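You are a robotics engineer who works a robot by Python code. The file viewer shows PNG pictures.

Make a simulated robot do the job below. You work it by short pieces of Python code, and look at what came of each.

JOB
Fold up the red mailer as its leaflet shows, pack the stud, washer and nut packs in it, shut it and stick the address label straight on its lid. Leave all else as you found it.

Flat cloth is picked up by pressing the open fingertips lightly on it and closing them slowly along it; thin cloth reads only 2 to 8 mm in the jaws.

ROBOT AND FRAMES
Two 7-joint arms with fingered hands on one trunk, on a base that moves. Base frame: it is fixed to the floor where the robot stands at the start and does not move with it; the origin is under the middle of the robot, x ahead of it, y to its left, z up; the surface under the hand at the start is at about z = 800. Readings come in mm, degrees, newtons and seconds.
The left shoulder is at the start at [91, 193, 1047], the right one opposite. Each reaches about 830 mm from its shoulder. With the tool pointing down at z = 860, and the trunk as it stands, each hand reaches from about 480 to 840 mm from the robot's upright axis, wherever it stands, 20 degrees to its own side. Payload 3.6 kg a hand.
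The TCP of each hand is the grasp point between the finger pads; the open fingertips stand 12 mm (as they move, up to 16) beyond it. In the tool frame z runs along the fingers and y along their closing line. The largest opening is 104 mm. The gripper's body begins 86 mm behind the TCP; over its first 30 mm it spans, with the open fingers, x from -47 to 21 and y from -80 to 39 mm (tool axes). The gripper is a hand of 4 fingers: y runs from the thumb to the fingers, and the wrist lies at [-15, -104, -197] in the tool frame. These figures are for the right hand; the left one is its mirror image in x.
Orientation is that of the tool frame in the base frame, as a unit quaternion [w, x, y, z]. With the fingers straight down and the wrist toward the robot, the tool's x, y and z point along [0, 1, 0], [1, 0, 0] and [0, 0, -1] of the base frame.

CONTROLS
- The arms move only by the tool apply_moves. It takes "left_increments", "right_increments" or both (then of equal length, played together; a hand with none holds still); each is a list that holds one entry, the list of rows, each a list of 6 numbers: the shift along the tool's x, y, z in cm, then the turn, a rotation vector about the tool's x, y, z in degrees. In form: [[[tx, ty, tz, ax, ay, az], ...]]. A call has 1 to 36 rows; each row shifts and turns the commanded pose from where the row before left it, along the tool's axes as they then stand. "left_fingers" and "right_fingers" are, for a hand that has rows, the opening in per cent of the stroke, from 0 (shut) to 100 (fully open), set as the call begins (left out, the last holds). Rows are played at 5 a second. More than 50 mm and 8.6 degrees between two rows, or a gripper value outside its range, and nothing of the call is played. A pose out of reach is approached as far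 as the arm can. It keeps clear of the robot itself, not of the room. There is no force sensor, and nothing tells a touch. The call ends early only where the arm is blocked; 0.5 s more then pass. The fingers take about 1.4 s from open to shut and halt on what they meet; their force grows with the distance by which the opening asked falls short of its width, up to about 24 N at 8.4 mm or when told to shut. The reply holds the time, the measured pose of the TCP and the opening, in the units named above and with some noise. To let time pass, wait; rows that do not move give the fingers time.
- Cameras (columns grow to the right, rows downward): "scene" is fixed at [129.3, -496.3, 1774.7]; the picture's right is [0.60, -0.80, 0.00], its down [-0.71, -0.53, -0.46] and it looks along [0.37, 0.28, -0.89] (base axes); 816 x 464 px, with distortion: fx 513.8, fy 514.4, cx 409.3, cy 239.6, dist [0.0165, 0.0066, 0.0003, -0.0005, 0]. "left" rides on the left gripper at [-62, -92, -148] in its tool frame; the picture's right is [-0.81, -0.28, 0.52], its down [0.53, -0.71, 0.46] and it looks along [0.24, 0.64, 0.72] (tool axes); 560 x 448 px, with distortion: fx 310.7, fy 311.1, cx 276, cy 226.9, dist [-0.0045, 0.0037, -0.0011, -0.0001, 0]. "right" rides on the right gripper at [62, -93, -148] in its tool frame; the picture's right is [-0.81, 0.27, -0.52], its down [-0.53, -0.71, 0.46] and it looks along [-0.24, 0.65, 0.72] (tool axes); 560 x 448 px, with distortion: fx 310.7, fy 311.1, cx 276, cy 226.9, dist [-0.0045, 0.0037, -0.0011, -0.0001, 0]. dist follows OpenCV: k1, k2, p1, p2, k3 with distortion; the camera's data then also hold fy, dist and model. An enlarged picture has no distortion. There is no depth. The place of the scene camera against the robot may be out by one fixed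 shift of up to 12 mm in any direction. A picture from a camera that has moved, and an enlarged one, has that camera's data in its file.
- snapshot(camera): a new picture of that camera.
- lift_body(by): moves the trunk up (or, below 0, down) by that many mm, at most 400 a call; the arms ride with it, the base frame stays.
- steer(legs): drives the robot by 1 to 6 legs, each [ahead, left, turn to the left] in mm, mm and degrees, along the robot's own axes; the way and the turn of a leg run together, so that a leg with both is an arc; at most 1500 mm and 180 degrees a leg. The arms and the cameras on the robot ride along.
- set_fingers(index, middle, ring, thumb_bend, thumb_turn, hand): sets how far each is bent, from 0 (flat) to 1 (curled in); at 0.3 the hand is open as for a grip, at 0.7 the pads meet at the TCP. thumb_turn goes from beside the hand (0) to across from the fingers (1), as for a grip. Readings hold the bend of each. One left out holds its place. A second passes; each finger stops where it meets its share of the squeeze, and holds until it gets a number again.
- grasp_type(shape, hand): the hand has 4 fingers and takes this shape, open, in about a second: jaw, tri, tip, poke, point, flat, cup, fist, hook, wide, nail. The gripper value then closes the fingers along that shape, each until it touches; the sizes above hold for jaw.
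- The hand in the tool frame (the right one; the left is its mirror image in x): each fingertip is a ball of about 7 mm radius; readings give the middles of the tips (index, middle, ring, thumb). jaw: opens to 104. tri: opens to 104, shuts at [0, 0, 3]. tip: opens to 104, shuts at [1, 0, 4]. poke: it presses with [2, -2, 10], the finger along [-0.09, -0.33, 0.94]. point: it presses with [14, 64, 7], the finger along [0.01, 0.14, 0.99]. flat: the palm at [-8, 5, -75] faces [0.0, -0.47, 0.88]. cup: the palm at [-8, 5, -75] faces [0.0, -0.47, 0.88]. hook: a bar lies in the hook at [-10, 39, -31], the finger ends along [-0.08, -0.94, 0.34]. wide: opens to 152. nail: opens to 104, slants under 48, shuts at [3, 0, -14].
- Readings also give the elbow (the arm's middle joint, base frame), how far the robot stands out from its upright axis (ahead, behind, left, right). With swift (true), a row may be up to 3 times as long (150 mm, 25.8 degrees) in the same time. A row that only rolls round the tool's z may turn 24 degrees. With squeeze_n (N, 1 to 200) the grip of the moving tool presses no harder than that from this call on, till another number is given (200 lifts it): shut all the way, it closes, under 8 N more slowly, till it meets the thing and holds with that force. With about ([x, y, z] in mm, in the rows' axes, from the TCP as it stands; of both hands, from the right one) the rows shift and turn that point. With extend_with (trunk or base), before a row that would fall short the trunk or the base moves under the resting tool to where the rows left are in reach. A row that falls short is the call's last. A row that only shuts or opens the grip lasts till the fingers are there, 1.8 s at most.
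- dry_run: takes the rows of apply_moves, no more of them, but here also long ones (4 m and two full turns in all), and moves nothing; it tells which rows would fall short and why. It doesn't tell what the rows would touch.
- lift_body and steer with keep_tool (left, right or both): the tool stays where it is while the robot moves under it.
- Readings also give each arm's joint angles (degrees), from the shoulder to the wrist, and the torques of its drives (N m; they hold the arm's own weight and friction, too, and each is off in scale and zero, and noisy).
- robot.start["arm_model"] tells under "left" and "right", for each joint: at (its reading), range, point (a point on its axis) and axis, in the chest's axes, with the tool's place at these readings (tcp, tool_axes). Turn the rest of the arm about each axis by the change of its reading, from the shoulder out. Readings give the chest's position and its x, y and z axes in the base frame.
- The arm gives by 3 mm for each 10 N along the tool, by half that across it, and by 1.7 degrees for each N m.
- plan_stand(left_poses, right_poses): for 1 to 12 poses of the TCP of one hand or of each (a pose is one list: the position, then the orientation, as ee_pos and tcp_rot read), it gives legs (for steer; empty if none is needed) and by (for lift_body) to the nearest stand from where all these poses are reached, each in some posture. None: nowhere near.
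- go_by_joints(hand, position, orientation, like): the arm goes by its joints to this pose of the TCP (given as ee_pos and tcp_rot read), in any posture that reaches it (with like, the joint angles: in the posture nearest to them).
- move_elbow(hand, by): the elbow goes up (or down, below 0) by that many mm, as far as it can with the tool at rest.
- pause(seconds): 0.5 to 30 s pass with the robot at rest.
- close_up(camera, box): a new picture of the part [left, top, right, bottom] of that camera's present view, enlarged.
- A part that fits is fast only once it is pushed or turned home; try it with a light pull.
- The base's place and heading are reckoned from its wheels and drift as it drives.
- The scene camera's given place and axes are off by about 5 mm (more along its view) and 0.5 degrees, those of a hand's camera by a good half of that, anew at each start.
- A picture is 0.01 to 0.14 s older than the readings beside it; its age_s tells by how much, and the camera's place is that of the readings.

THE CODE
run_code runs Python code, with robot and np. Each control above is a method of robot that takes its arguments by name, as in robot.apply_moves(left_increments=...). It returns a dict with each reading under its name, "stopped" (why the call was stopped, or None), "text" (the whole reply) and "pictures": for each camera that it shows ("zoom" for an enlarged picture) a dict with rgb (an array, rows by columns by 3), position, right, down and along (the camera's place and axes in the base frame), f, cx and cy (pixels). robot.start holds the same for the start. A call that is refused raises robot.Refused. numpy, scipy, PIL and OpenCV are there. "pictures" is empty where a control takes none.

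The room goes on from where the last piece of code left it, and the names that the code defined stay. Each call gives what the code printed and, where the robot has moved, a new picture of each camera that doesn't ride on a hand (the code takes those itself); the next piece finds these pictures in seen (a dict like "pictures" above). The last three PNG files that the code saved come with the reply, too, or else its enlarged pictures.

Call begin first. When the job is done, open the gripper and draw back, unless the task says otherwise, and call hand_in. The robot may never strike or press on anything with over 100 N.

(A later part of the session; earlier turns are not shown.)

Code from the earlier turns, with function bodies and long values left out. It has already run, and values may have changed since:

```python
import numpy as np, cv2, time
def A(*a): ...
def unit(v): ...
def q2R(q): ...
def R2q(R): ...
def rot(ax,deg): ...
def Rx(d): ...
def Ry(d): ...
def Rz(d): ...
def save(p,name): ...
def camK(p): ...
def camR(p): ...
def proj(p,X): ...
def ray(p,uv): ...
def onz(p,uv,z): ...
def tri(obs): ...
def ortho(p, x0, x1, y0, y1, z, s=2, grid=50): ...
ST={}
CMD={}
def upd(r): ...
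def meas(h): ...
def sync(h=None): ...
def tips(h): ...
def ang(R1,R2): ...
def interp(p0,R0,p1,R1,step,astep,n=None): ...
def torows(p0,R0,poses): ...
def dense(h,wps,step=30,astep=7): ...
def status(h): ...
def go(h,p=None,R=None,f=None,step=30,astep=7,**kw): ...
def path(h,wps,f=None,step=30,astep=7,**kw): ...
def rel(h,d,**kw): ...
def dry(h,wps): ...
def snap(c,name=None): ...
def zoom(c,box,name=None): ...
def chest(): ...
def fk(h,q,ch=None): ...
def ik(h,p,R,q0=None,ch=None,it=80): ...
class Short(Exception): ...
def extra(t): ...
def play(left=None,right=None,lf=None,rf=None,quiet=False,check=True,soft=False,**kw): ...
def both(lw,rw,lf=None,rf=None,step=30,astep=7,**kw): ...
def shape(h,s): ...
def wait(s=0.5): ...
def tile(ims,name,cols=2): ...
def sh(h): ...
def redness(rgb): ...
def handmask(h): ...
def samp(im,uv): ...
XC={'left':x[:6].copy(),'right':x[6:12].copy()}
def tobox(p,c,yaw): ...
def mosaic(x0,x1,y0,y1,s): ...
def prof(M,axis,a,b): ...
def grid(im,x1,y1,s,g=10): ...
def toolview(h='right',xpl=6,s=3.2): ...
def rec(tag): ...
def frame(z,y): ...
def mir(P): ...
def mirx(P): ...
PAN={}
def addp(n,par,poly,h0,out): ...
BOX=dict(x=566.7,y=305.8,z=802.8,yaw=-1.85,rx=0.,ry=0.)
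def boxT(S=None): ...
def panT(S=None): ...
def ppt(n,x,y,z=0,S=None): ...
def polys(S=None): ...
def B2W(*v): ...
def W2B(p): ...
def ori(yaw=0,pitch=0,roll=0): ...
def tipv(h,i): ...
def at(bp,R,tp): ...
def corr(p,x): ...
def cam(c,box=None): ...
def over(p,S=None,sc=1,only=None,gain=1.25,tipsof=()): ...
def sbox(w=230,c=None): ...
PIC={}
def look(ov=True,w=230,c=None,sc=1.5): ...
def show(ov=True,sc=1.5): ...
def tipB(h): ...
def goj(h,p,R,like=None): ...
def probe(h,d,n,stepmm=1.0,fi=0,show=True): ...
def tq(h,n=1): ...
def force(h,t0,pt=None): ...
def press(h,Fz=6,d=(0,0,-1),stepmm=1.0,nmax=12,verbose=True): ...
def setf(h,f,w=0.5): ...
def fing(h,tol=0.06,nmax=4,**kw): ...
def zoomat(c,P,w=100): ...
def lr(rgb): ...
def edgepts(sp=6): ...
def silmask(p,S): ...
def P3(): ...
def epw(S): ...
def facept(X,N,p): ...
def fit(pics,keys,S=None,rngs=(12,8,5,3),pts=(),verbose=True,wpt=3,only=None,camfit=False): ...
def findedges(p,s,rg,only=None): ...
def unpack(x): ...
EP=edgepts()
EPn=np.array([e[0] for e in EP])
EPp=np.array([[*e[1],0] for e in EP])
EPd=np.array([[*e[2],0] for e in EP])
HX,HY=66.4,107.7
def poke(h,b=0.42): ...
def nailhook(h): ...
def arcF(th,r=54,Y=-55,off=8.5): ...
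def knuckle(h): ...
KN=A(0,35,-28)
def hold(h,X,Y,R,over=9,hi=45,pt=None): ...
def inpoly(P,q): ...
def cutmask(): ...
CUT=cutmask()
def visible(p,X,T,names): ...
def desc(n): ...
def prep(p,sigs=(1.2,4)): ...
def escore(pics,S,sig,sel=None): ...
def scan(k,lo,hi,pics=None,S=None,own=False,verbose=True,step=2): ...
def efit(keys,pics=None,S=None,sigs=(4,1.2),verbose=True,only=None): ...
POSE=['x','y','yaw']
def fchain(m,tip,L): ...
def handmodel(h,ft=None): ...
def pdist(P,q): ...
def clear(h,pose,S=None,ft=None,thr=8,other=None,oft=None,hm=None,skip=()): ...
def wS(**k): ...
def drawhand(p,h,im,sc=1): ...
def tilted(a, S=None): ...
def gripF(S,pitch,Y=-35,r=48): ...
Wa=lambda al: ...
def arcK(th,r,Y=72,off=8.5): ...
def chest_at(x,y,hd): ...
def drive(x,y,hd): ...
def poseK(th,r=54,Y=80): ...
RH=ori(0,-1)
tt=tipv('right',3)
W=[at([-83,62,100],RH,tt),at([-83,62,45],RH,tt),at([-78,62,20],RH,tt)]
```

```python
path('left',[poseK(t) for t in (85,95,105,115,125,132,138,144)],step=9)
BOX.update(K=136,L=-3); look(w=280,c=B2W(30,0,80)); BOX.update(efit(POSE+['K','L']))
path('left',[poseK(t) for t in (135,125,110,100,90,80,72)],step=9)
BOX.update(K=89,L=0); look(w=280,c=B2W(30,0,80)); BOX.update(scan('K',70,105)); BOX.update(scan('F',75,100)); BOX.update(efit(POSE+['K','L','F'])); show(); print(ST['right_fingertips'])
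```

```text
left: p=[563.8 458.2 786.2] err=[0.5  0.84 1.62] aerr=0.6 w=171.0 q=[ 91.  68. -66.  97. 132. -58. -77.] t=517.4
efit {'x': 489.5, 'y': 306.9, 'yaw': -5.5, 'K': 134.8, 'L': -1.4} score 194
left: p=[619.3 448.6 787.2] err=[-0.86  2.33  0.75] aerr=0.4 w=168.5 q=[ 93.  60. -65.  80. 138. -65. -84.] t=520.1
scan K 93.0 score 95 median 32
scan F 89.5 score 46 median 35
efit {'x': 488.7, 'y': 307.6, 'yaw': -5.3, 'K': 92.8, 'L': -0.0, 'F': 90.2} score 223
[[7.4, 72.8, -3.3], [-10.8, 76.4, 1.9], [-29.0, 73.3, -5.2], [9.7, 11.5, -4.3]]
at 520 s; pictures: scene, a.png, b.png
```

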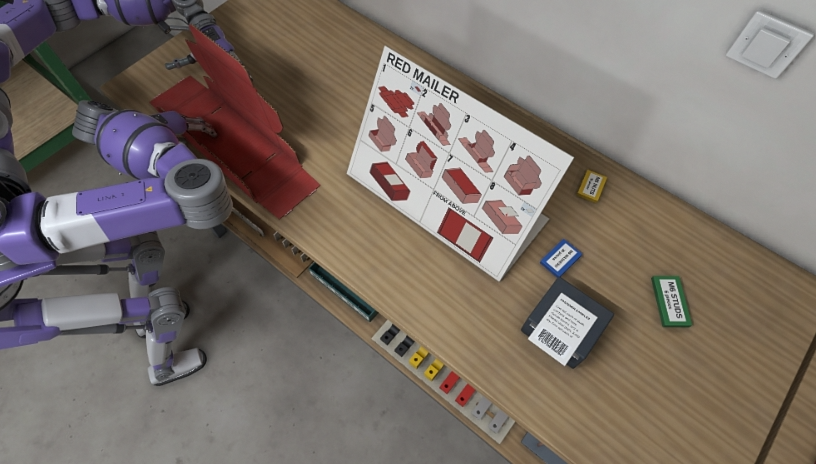

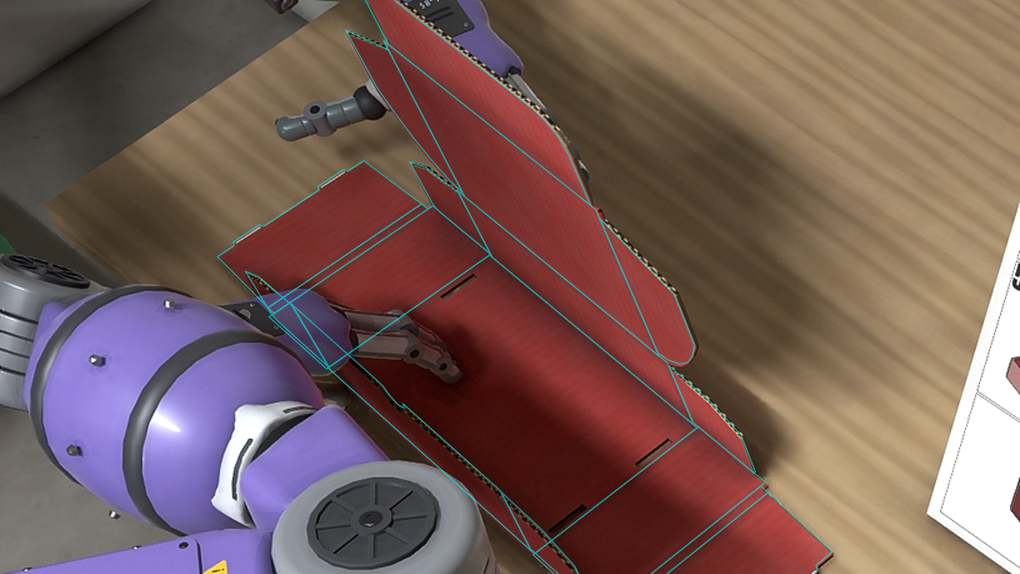

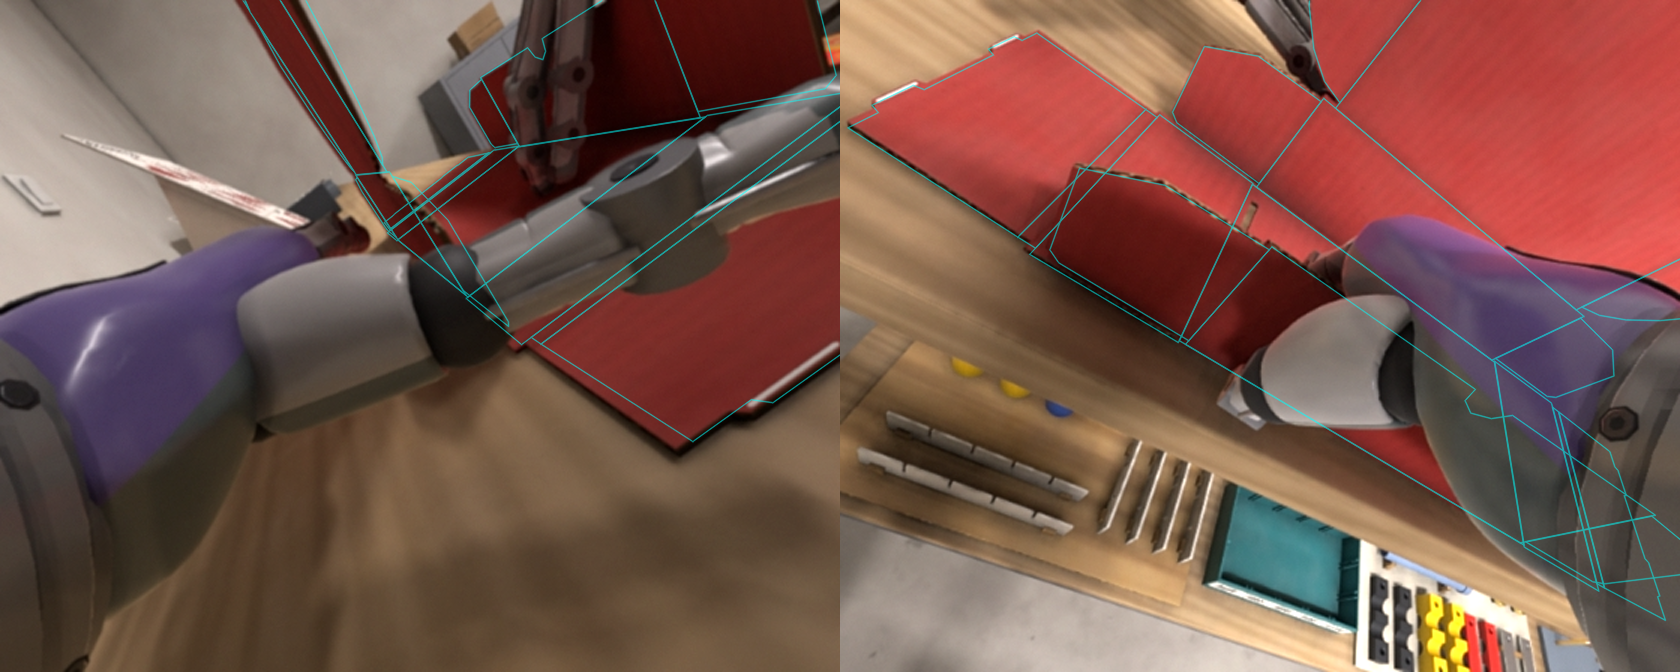

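```python
go('left',CMD['left'][0]+Rz(BOX['yaw'])@A(10,110,20),step=15)
rel('right',[-6,0,4],quiet=True); rel('right',[-3,0,85],step=15)
fing('left',middle=1,ring=1,nmax=5); print(ST['left_fingertips'])
fing('right',thumb_bend=0.8,thumb_turn=1,tol=0.03); print(ST['right_fingertips'],ST['right_bend'])
go('right',*at([-83,-40,100],ori(0,-1),tipv('right',3)))
look(w=280,c=B2W(30,0,80)); BOX.update(efit(POSE+['K','L','F'])); BOX.update(efit(['eFl','eFr','eKl','eKr','Dl','Dr','T'],sigs=(1.2,))); show()
```

```text
left: p=[638.4 556.9 806. ] err=[-1.95  2.04 -0.45] aerr=0.2 w=168.5 q=[ 92.  68. -62.  70. 143. -80. -92.] t=522.2
right: p=[396.7 380.5 890.3] err=[ 1.33 -0.13  0.56] aerr=0.3 w=43.7 q=[131.  16. -84. 138.  61. -99. 101.] t=524.7
[[-12.2, 96.0, -25.6], [8.7, -9.0, -54.6], [24.5, -11.1, -61.4], [-106.4, -45.9, -90.5]]
[[7.4, 72.8, -3.3], [-10.9, 77.5, 0.2], [-29.0, 73.3, -5.2], [27.0, 3.4, -3.2]] [0.2, 0.2, 0.2, 0.84, 0.61]
right: p=[397.1 246.7 900.5] err=[ 0.63 -2.26  1.16] aerr=0.6 w=58.3 q=[128.  47. -81. 142.  63. -86.  76.] t=537.3
efit {'x': 486.7, 'y': 306.8, 'yaw': -5.3, 'K': 91.9, 'L': 0.1, 'F': 91.6} score 299
efit {'eFl': -0.0, 'eFr': -1.1, 'eKl': 0.6, 'eKr': 2.0, 'Dl': 1.7, 'Dr': -0.1, 'T': -0.0} score 310
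at 537 s; pictures: scene, a.png, b.png
```

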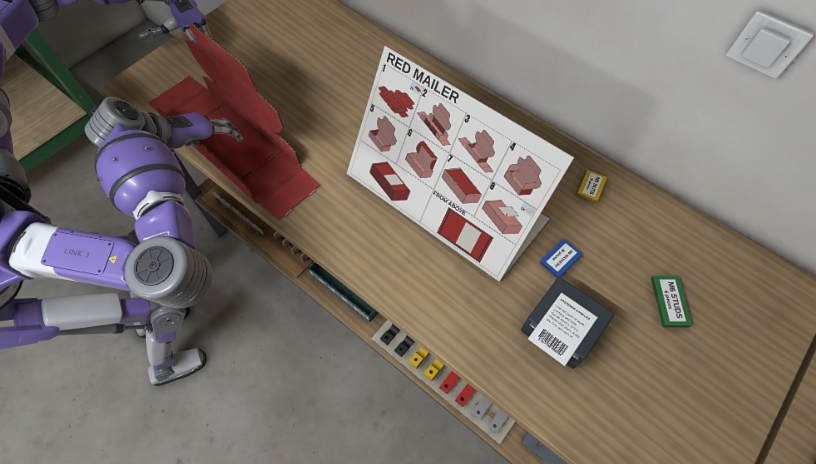

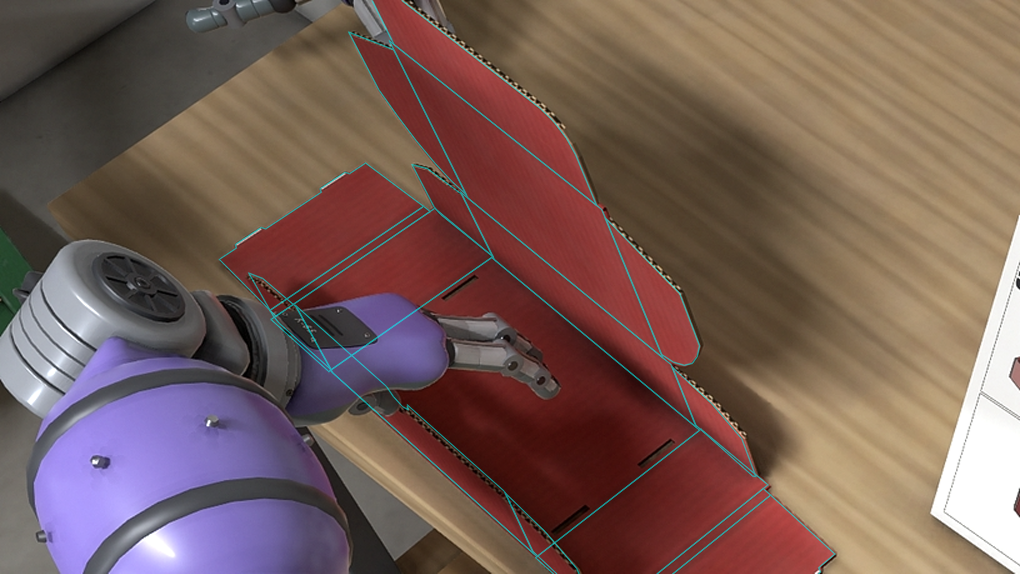

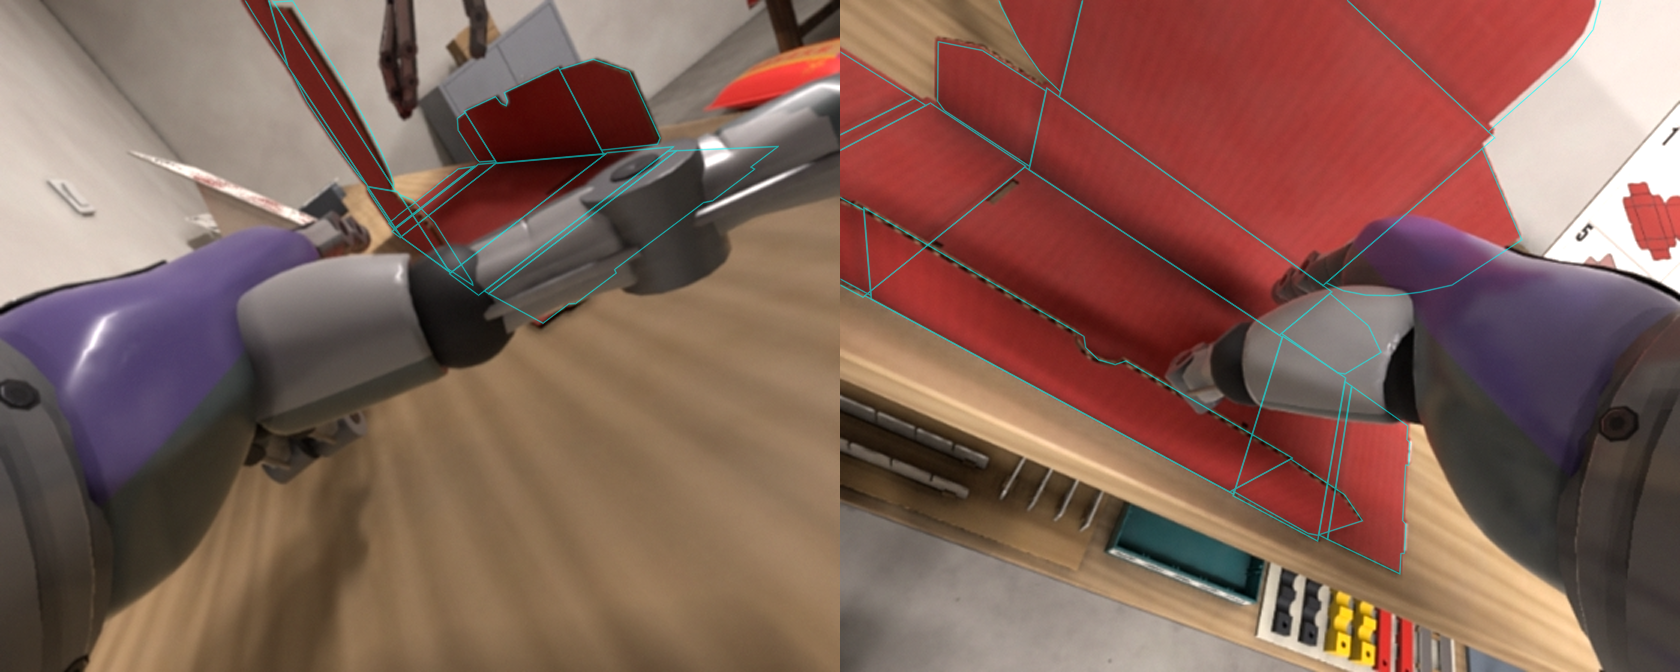

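```python
for k in ('eFl','eFr','eKl','eKr','Dl','Dr','T','L'): BOX[k]=0.
BOX.update(K=91.5,F=90.5)
shape('right','jaw'); wait(1.5); knuckle('right')
RH=ori(85,12)
print(clear('right',at([-12,-15,8.7],RH,KN),skip=['B','table']),clear('right',at([-12,-15,100],RH,KN)))
hold('right',-12,-15,RH,over=8,hi=110)
TL=tipv('left',0)
def arcE(ph,fb,s,r=45,Z=36,off=8.5):
    c,sn=np.cos(np.radians(ph)),np.sin(np.radians(ph))
    return A(fb*(HX-r*sn+off*c),s*(104.7+r*c+off*sn),Z)
def poseE(ph,fb,s,tp,**k):
    yaw=np.interp(ph,[-20,30,135],[-88,-80,-72]) if fb>0 else np.interp(ph,[-20,30,135],[-75,-80,-90])
    return at(arcE(ph,fb,s,**k),ori(s*yaw,-20),tp)
for ph in (-15,0,20,45,70,90,110,135):
    print(ph,clear('left',poseE(ph,1,1,TL),wS(eKl=max(ph,0)),thr=6,other=meas('right')))
for ph in (-15,0,20,45,70,90,110,135):
    print(ph,clear('left',poseE(ph,-1,1,TL),wS(eFl=max(ph,0),eKl=90),thr=6,other=meas('right')))
```

```text
right [[3.9, -13.4, -17.0], [-9.6, -7.7, -57.4], [-25.4, -9.9, -62.9], [6.5, -3.0, -41.0]] [0.81, 1.0, 1.0, 1.0, 1.0]
{'L:wrist': 7.7, 'Dr:wrist': 7.2} {}
hold right [-3.8 -1.5 15.8] [-11.28 -13.82   9.24]
-15 {}
0 {'eKl:index2': 0.7, 'eKl:index3': 1.0}
20 {'eKl:index2': 3.3, 'eKl:index3': 0.9}
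45 {'eKl:index3': 0.7, 'Il:ring1': 4.8, 'Il:middle1': 4.3, 'Il:ring2': 5.8, 'Il:middle2': 5.3}
70 {'eKl:index3': 0.4, 'Il:ring1': 4.5, 'Il:middle1': 4.3, 'Il:ring2': 5.5, 'Il:middle2': 5.3}
90 {'eKl:index3': 0.1, 'Il:ring1': 4.5, 'Il:middle1': 4.3, 'Il:ring2': 5.5, 'Il:middle2': 5.3}
110 {'eKl:index3': -0.2, 'Sl:middle1': 4.5, 'Sl:middle2': 5.5, 'Pl:middle1': 4.3, 'Pl:middle2': 5.3, 'Il:ring1': 4.5, 'Il:middle1': 5.1, 'Il:ring2': 5.5, 'Il:middle2': 5.7}
135 {'eKl:index2': 5.8, 'eKl:index3': -0.6, 'Sl:ring1': 4.5, 'Sl:middle1': 4.3, 'Sl:ring2': 5.5, 'Sl:middle2': 5.3, 'Pl:ring1': 4.6, 'Pl:ring2': 5.6}
-15 {}
0 {'eFl:index2': 0.3, 'eFl:index3': 0.4, 'Il:ring1': 4.5, 'Il:ring2': 5.5}
20 {'eFl:index2': 3.1, 'eFl:index3': 0.4, 'Il:ring1': 4.5, 'Il:middle1': 4.3, 'Il:ring2': 5.5, 'Il:middle2': 5.3}
45 {'eFl:index2': 6.0, 'eFl:index3': 0.3, 'Il:ring1': 4.5, 'Il:middle1': 4.3, 'Il:ring2': 5.5, 'Il:middle2': 5.3}
70 {'eFl:index3': 0.2, 'Il:ring1': 4.5, 'Il:middle1': 4.3, 'Il:ring2': 5.5, 'Il:middle2': 5.3}
90 {'eFl:index3': 0.1, 'Il:ring1': 4.5, 'Il:middle1': 4.3, 'Il:ring2': 5.5, 'Il:middle2': 5.3}
110 {'eFl:index3': -0.0, 'Sl:middle1': 4.3, 'Sl:middle2': 5.3, 'Pl:ring1': 4.6, 'Pl:middle1': 4.3, 'Pl:ring2': 5.6, 'Pl:middle2': 5.3, 'Il:ring1': 4.5, 'Il:ring2': 5.5, 'Il:middle2': 5.8}
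135 {'eFl:index3': -0.1, 'Sl:ring1': 4.5, 'Sl:middle1': 4.3, 'Sl:ring2': 5.5, 'Sl:middle2': 5.3}
at 553 s; pictures: scene
```

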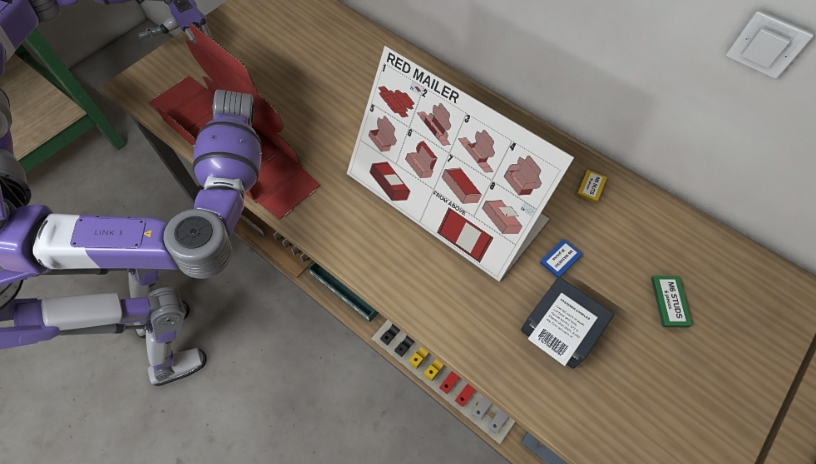

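```python
def ear(h,fb,amax=135,a0=-12):
    s=1 if h=='left' else -1; tp=tipv(h,0); name=('eK' if fb>0 else 'eF')+h[0]
    p0=poseE(a0,fb,s,tp,Z=40)
    path(h,[(p0[0]+Rz(BOX['yaw'])@A(0,s*45,15),p0[1]),p0],quiet=True)
    path(h,[poseE(a,fb,s,tp,Z=40) for a in list(np.arange(a0,amax,10))+[amax]],step=10)
    pk=[cam('left'),cam('right')]; scan(name,100,150,pics=pk)
    pe=poseE(70,fb,s,tp,Z=40)
    path(h,[poseE(a,fb,s,tp,Z=40) for a in (120,105,90,80,70)]+[(pe[0]+Rz(BOX['yaw'])@A(0,s*60,20),None)],step=12,quiet=True)
    BOX[name]=90; look(w=260,c=B2W(10,0,60)); BOX.update(scan(name,50,120)); BOX.update(efit(POSE+['K','F',name])); show()
ear('left',1)
```

```text
left: p=[515.4 467.4 785.9] err=[-0.96  2.54  0.19] aerr=0.4 w=168.4 q=[ 76.  85. -63. 129.  91. -19. -22.] t=559.8
scan eKl 136.0 score 8 median 6
scan eKl 88.0 score 17 median 9
efit {'x': 486.3, 'y': 307.2, 'yaw': -5.3, 'K': 87.9, 'F': 90.9, 'eKl': 89.6} score 264
at 563 s; pictures: scene, a.png, b.png
```

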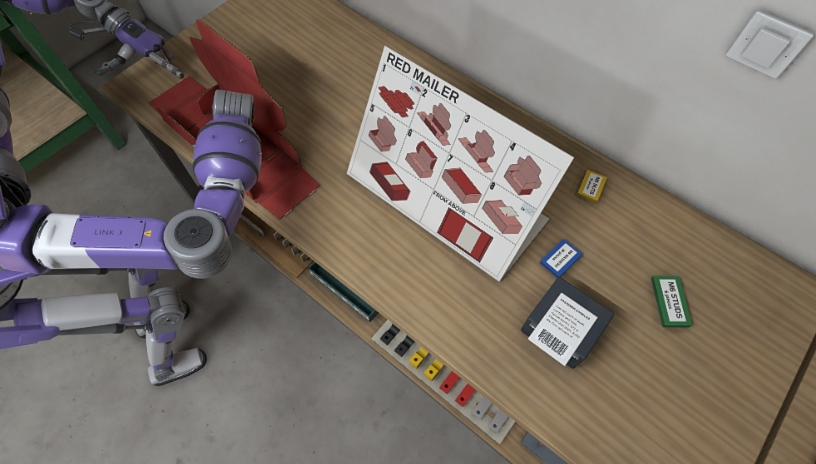

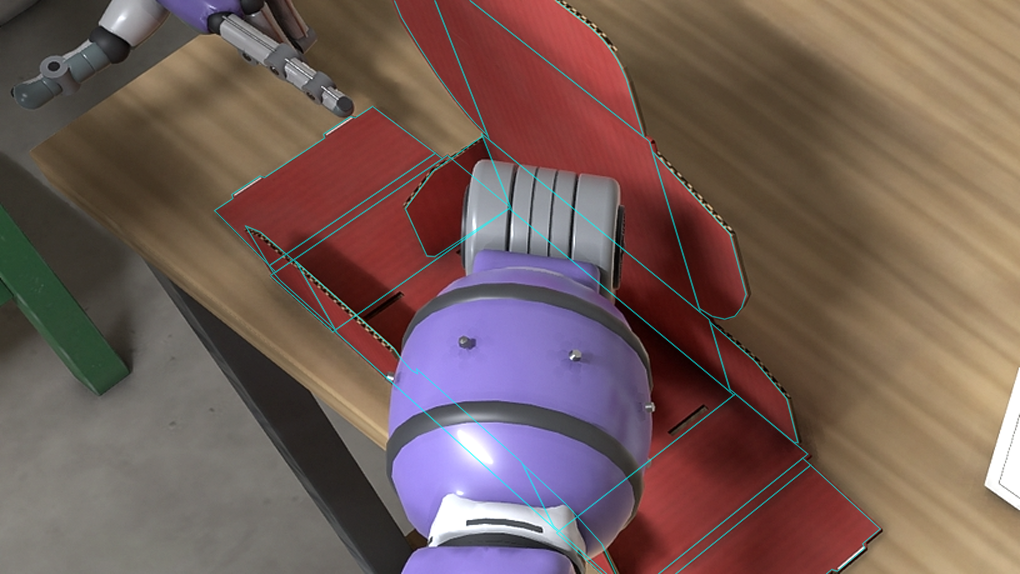

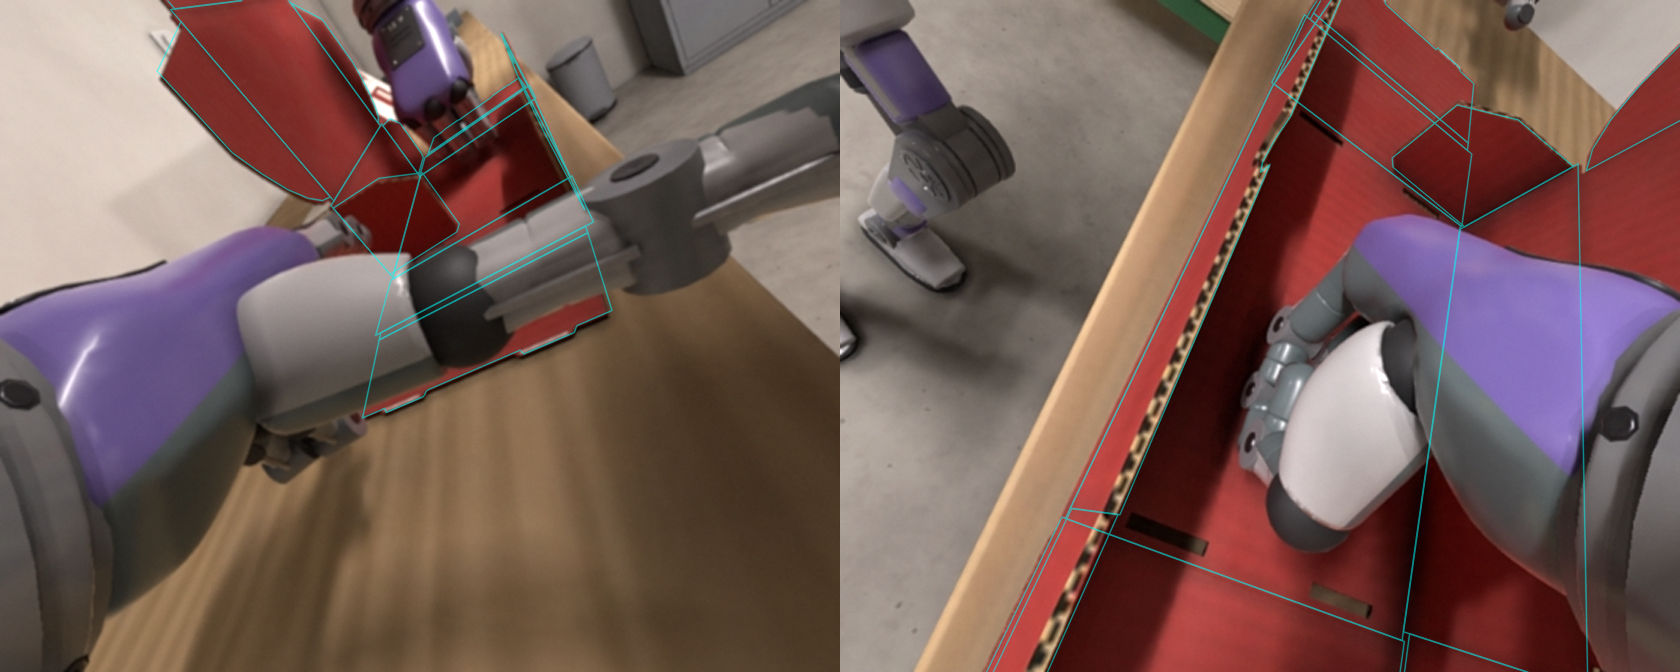

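```python
rel('right',[-5,0,100],step=15); rel('right',[-60,-30,40],quiet=True)
rel('left',[0,20,130])
drive(-90,310,0)
look(w=260,c=B2W(10,0,60)); BOX.update(efit(POSE+['K','F','eKl'])); show(); status('left'); status('right')
```

```text
right: p=[462.6 253.2 884.5] err=[ 1.4  -0.34  1.31] aerr=0.4 w=10.6 q=[124.  33. -79. 100. 106. -80. -38.] t=564.6
left: p=[533.7 595.3 937.2] err=[1.71 1.36 1.49] aerr=0.5 w=168.4 q=[ 89. 109. -55. 120. 150. -49. -66.] t=567.0
drive None [] [-93.8, 310.3, 0.6] [516.0, 288.0, 579.0, 456.0]
efit {'x': 486.2, 'y': 308.2, 'yaw': -5.1, 'K': 87.8, 'F': 87.7, 'eKl': 93.3} score 140
left: p=[299.7 619.5 936.5] err=[0. 0. 0.] aerr=0.0 w=168.4 q=[ 89. 109. -55. 120. 150. -49. -66.] t=570.6
right: p=[343.6 228.5 924.3] err=[0. 0. 0.] aerr=0.0 w=10.6 q=[128.  44. -75. 111. 112. -84. -35.] t=570.6
at 571 s; pictures: scene, a.png, b.png
```

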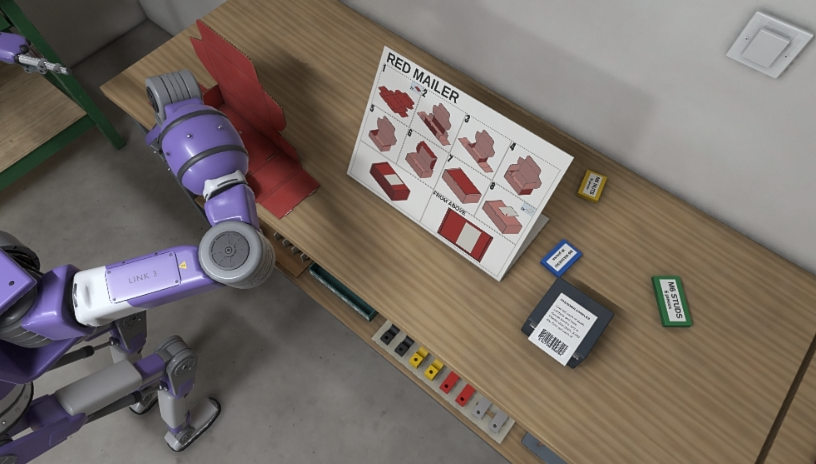

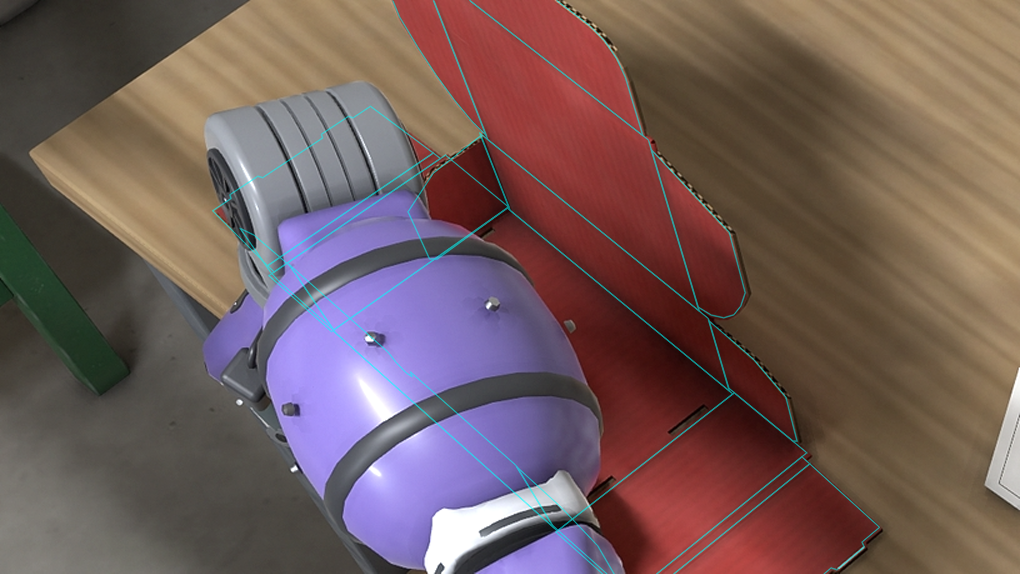

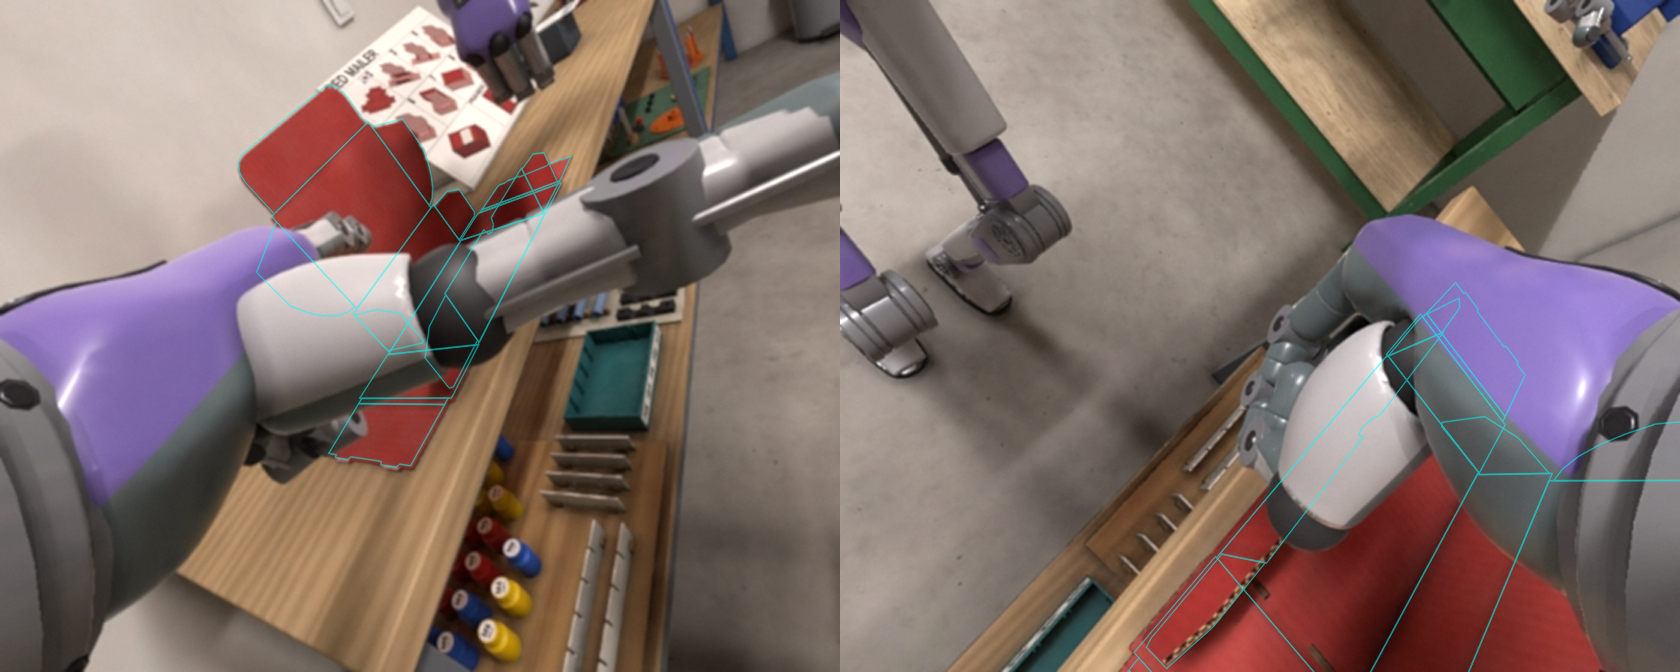

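```python
BOX.update(eKl=90,F=90)
go('right',*at([-12,-15,120],ori(85,12),KN))
p0=poseE(-12,-1,1,TL,Z=40); go('left',p0[0]+Rz(BOX['yaw'])@A(0,60,60),p0[1])
hold('right',-12,-15,ori(85,12),over=8,hi=110)
look(w=260,c=B2W(10,0,60)); efit(POSE,pics=[PIC['s']]); BOX.update(efit(POSE+['K','F'],pics=[PIC['l'],PIC['r']]))
ear('left',-1)
```

```text
right: p=[466.6 255.9 902.8] err=[0.7  1.05 0.31] aerr=0.2 w=10.6 q=[127.  31. -79.  85. 101. -79. -26.] t=572.1
left: p=[419.  606.1 844.9] err=[-0.96  1.99 -0.81] aerr=0.4 w=168.4 q=[ 90.  66. -51.  80. 131. -79. -78.] t=573.7
hold right [-1.  -1.6 16.4] [-12.81 -13.7    8.87]
efit {'x': 486.0, 'y': 306.4, 'yaw': -5.2} score 126
efit {'x': 483.1, 'y': 313.6, 'yaw': -4.8, 'K': 86.5, 'F': 91.0} score 148
left: p=[479.7 478.1 787.2] err=[0.01 2.03 0.13] aerr=0.4 w=168.6 q=[ 98.  41. -59.  62. 123. -82. -84.] t=582.3
scan eFl 135.5 score 9 median 5
scan eFl 91.0 score 9 median 5
efit {'x': 486.1, 'y': 306.8, 'yaw': -5.2, 'K': 87.6, 'F': 85.2, 'eFl': 96.9} score 219
at 585 s; pictures: scene, a.png, b.png
```

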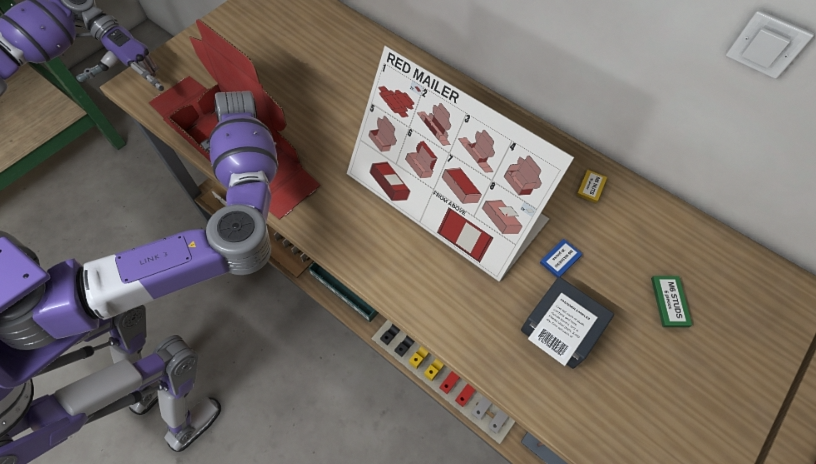

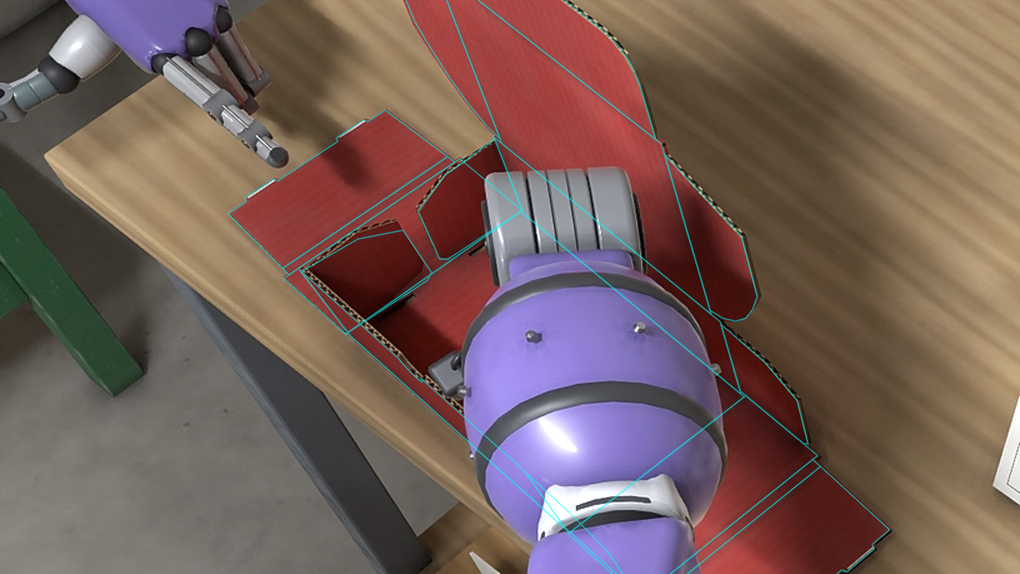

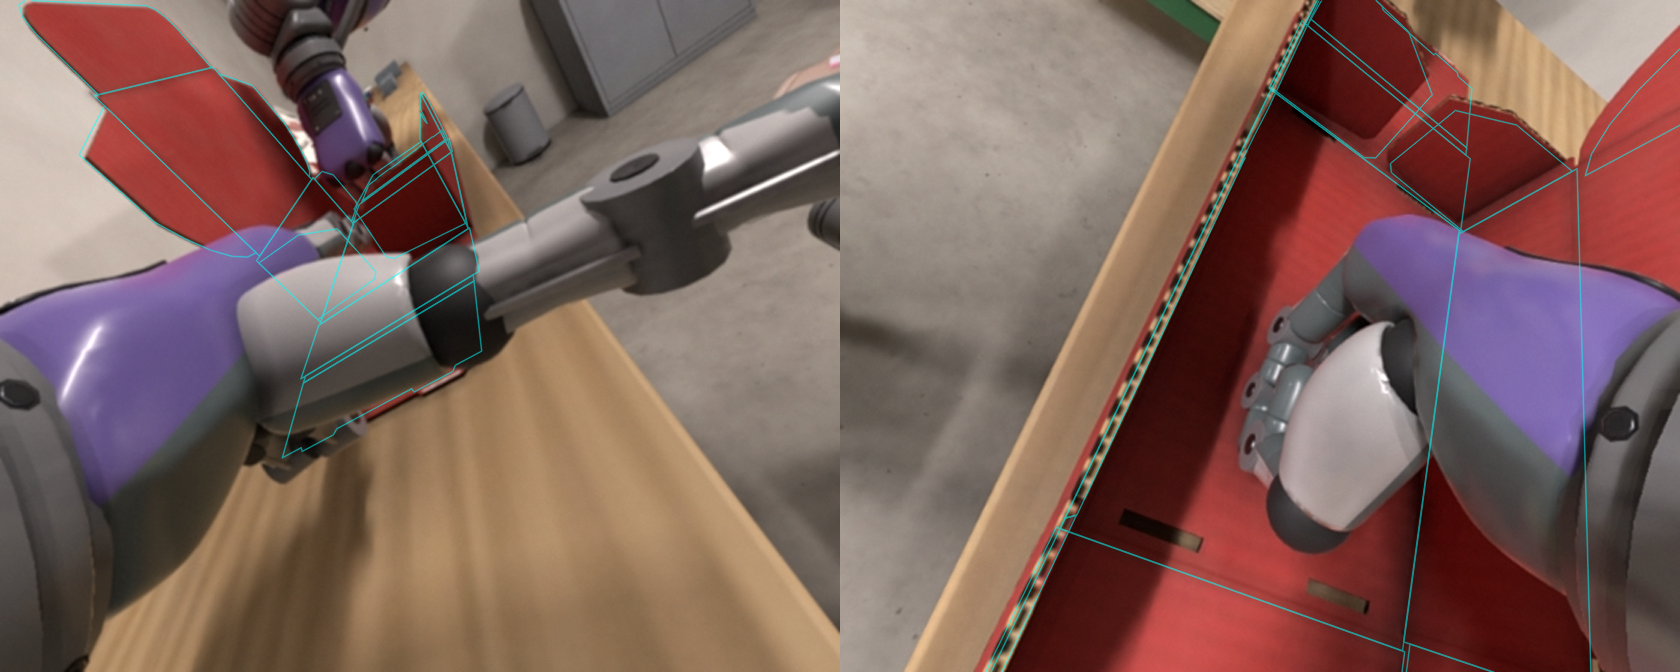

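```python
lib12=r'''
def addslots():
    global EP,EPn,EPp,EPd,CUT
    EP=edgepts(); CUT=cutmask(); ex=[]
    for sx in(1,-1):
        for sy in (1,-1):
            for yy in (98.3,103.3):
                for xx in (24,30,35,40,46): ex.append(('B',A(sx*xx,sy*yy),A(1,0),A(0,1)))
            for xx in (21,49): ex.append(('B',A(sx*xx,sy*100.8),A(0,1),A(1,0)))
    EP=EP+ex; CUT=np.r_[CUT,np.ones(len(ex),bool)]
    EPn=np.array([e[0] for e in EP]); EPp=np.array([[*e[1],0] for e in EP]); EPd=np.array([[*e[2],0] for e in EP])
addslots()
DRR=np.eye(3); DRT=np.zeros(3)
def drift(q):
    q=dict(q); q.pop('E',None); q['position']=DRR@A(q['position'])+DRT
    for k in('right','down','along'): q[k]=DRR@A(q[k])
    return q
def cam(c,box=None):
    p=snap(c) if box is None else zoom(c,box)
    q=corr(p,XC[c]); q['cam']=c
    return drift(q) if c=='scene' else q
def setdrift(Ss,Sh):
    global DRR,DRT
    R=Rz(Sh['yaw']-Ss['yaw']); t=A(Sh['x'],Sh['y'],0)-R@A(Ss['x'],Ss['y'],0)
    DRR=R@DRR; DRT=R@DRT+t; print('drift at box',DRR@B2W(0,0,0)+DRT-B2W(0,0,0),np.degrees(np.arctan2(DRR[1,0],DRR[0,0])))
def reg():
    Ss=efit(POSE,pics=[PIC['s']]); Sh=efit(POSE,pics=[PIC['l'],PIC['r']]); setdrift(Ss,Sh); BOX.update(Sh)
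'''
open('lib12.py','w').write(lib12); exec(lib12)
rel('right',[-5,0,110],step=15)
rel('left',[0,10,90],quiet=True)
fing('left',thumb_turn=1,thumb_bend=0.4); shape('left','jaw'); wait(1); knuckle('left')
both([(B2W(-60,170,130),ori(-25,5))],[(B2W(-60,-190,130),ori(25,5))])
BOX.update(eFl=84,F=87)
look(w=260,c=B2W(10,0,60)); BOX.update(efit(POSE+['K','F','eFl','eKl'],pics=[PIC['l'],PIC['r']])); reg(); look(w=260,c=B2W(10,0,60)); BOX.update(efit(POSE+['K','F','eFl','eKl'],sigs=(1.2,)))
```

```text
right: p=[462.2 255.2 893.2] err=[1.3  0.35 0.01] aerr=0.3 w=10.3 q=[126.  33. -80.  87. 100. -78. -25.] t=587.0
left [[-3.8, -13.0, -19.4], [8.9, -7.0, -56.6], [24.8, -9.6, -61.7], [-5.8, -3.3, -40.7]] [0.82, 1.0, 1.0, 1.0, 1.0]
left: p=[441.1 481.7 930.8] err=[-0.76  0.15 -1.8 ] aerr=0.2 w=10.8 q=[122.  55. -69. 110.  82. -78.  24.] t=605.9
right: p=[409.9 123.1 930.6] err=[ 0.94  0.04 -2.  ] aerr=0.2 w=10.3 q=[133.  64. -81. 121.  81. -77.  40.] t=605.9
efit {'x': 483.7, 'y': 309.8, 'yaw': -4.8, 'K': 88.1, 'F': 88.5, 'eFl': 87.9, 'eKl': 87.0} score 182
efit {'x': 486.4, 'y': 305.7, 'yaw': -5.2} score 119
efit {'x': 483.8, 'y': 309.8, 'yaw': -4.8} score 182
drift at box [-2.68  4.08  0.  ] 0.3641222480750353
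efit {'x': 483.8, 'y': 309.9, 'yaw': -4.8, 'K': 88.2, 'F': 88.4, 'eFl': 87.5, 'eKl': 88.2} score 303
at 606 s; pictures: scene, a.png, b.png
```

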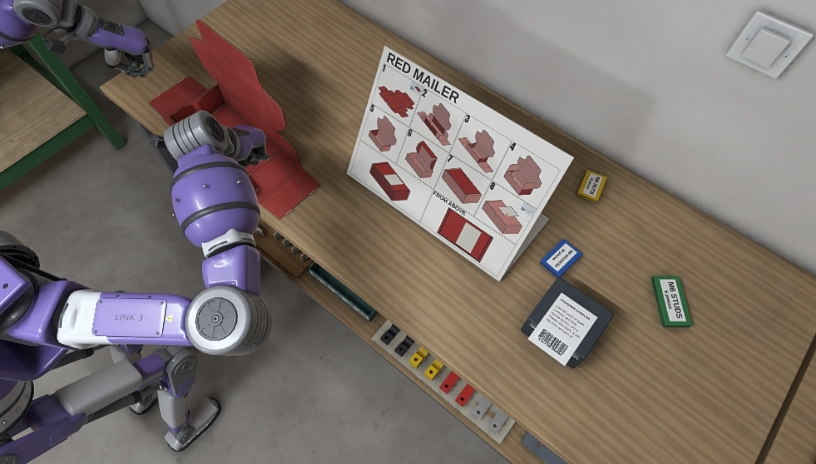

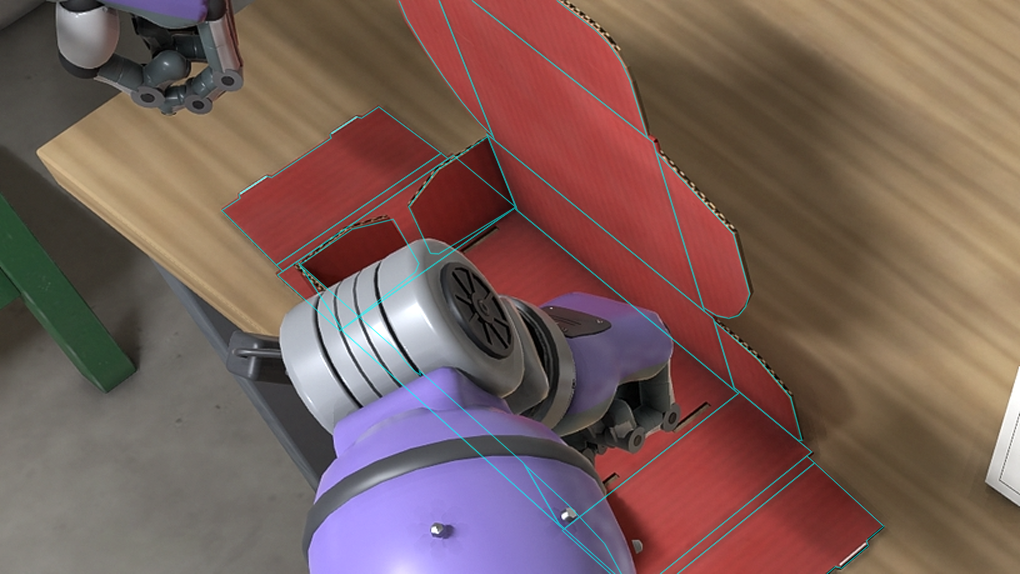

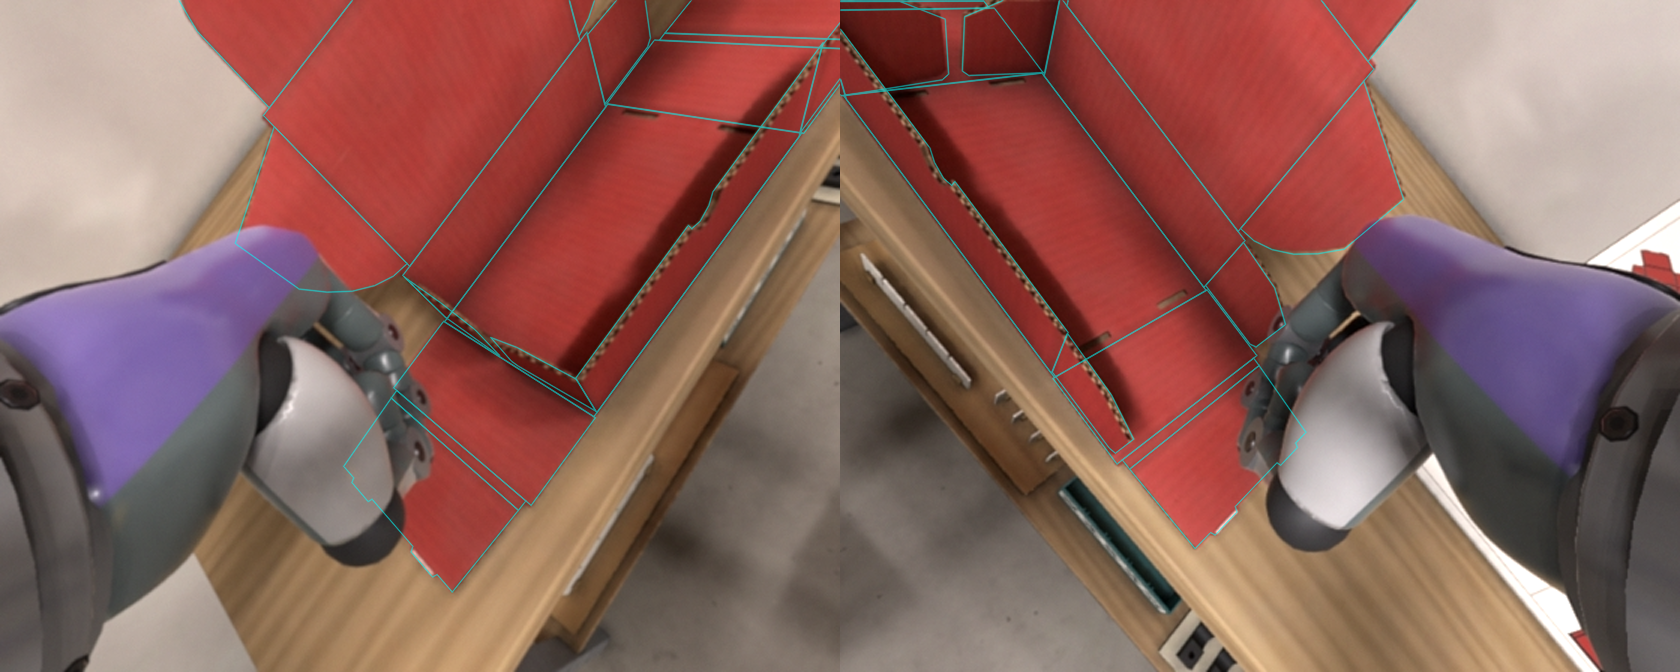

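```python
def pointer(h):
    shape(h,'flat'); wait(2); fing(h,thumb_turn=0,thumb_bend=0); fing(h,middle=1,ring=1,nmax=5); print(h,ST[h+'_fingertips'])
rel('right',[-20,-30,20],quiet=True)
shape('right','jaw'); wait(1); pointer('right'); TR=tipv('right',0)
def poseE(ph,fb,s,tp,**k):
    yaw=np.interp(ph,[-20,30,135],[-76,-76,-72]) if fb>0 else np.interp(ph,[-20,30,135],[-75,-80,-90])
    return at(arcE(ph,fb,s,**k),ori(s*yaw,-20),tp)
PH=at([-12,6,8.7],ori(-85,12),KN)
print(clear('left',PH,skip=['B','table']))
for ph in (-14,0,45,90,135): print(ph,clear('right',poseE(ph,1,-1,TR,Z=40),wS(eKr=max(ph,0)),thr=6,other=PH), clear('right',poseE(ph,1,-1,TR,Z=40),thr=40,skip=list(PAN)+['table']))
p0=poseE(-12,1,-1,TR,Z=40)
dry('right',[(p0[0]+Rz(BOX['yaw'])@A(0,-45,60),p0[1]),p0,poseE(135,1,-1,TR,Z=40)]);
```

```text
right [[12.4, 95.8, -23.7], [-9.8, -8.1, -57.4], [-24.1, -12.7, -59.9], [106.9, -44.7, -89.3]]
{}
-14 {} {'leaf:palm': 29.0, 'leaf:middle3': 29.6, 'leaf:ring2': 15.9, 'leaf:middle2': 28.6, 'leaf:ring1': 24.0, 'leaf:ring3': 16.9}
0 {'eKr:index2': -3.7, 'eKr:index3': -2.7} {'leaf:palm': 37.0, 'leaf:middle3': 36.8, 'leaf:ring2': 22.6, 'leaf:middle2': 35.8, 'leaf:ring1': 27.2, 'leaf:ring3': 23.7}
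45 {'eKr:index2': 3.9, 'eKr:index3': -0.8} {}
90 {'eKr:index3': 0.1} {}
135 {'eKr:index3': 1.0} {}
every row is in reach
right fingertips at the last pose, as now bent (base frame): [[506.0, 228.0, 842.0], [484.0, 119.0, 838.0], [495.0, 109.0, 839.0], [359.0, 123.0, 855.0]]
at 620 s; pictures: scene
```

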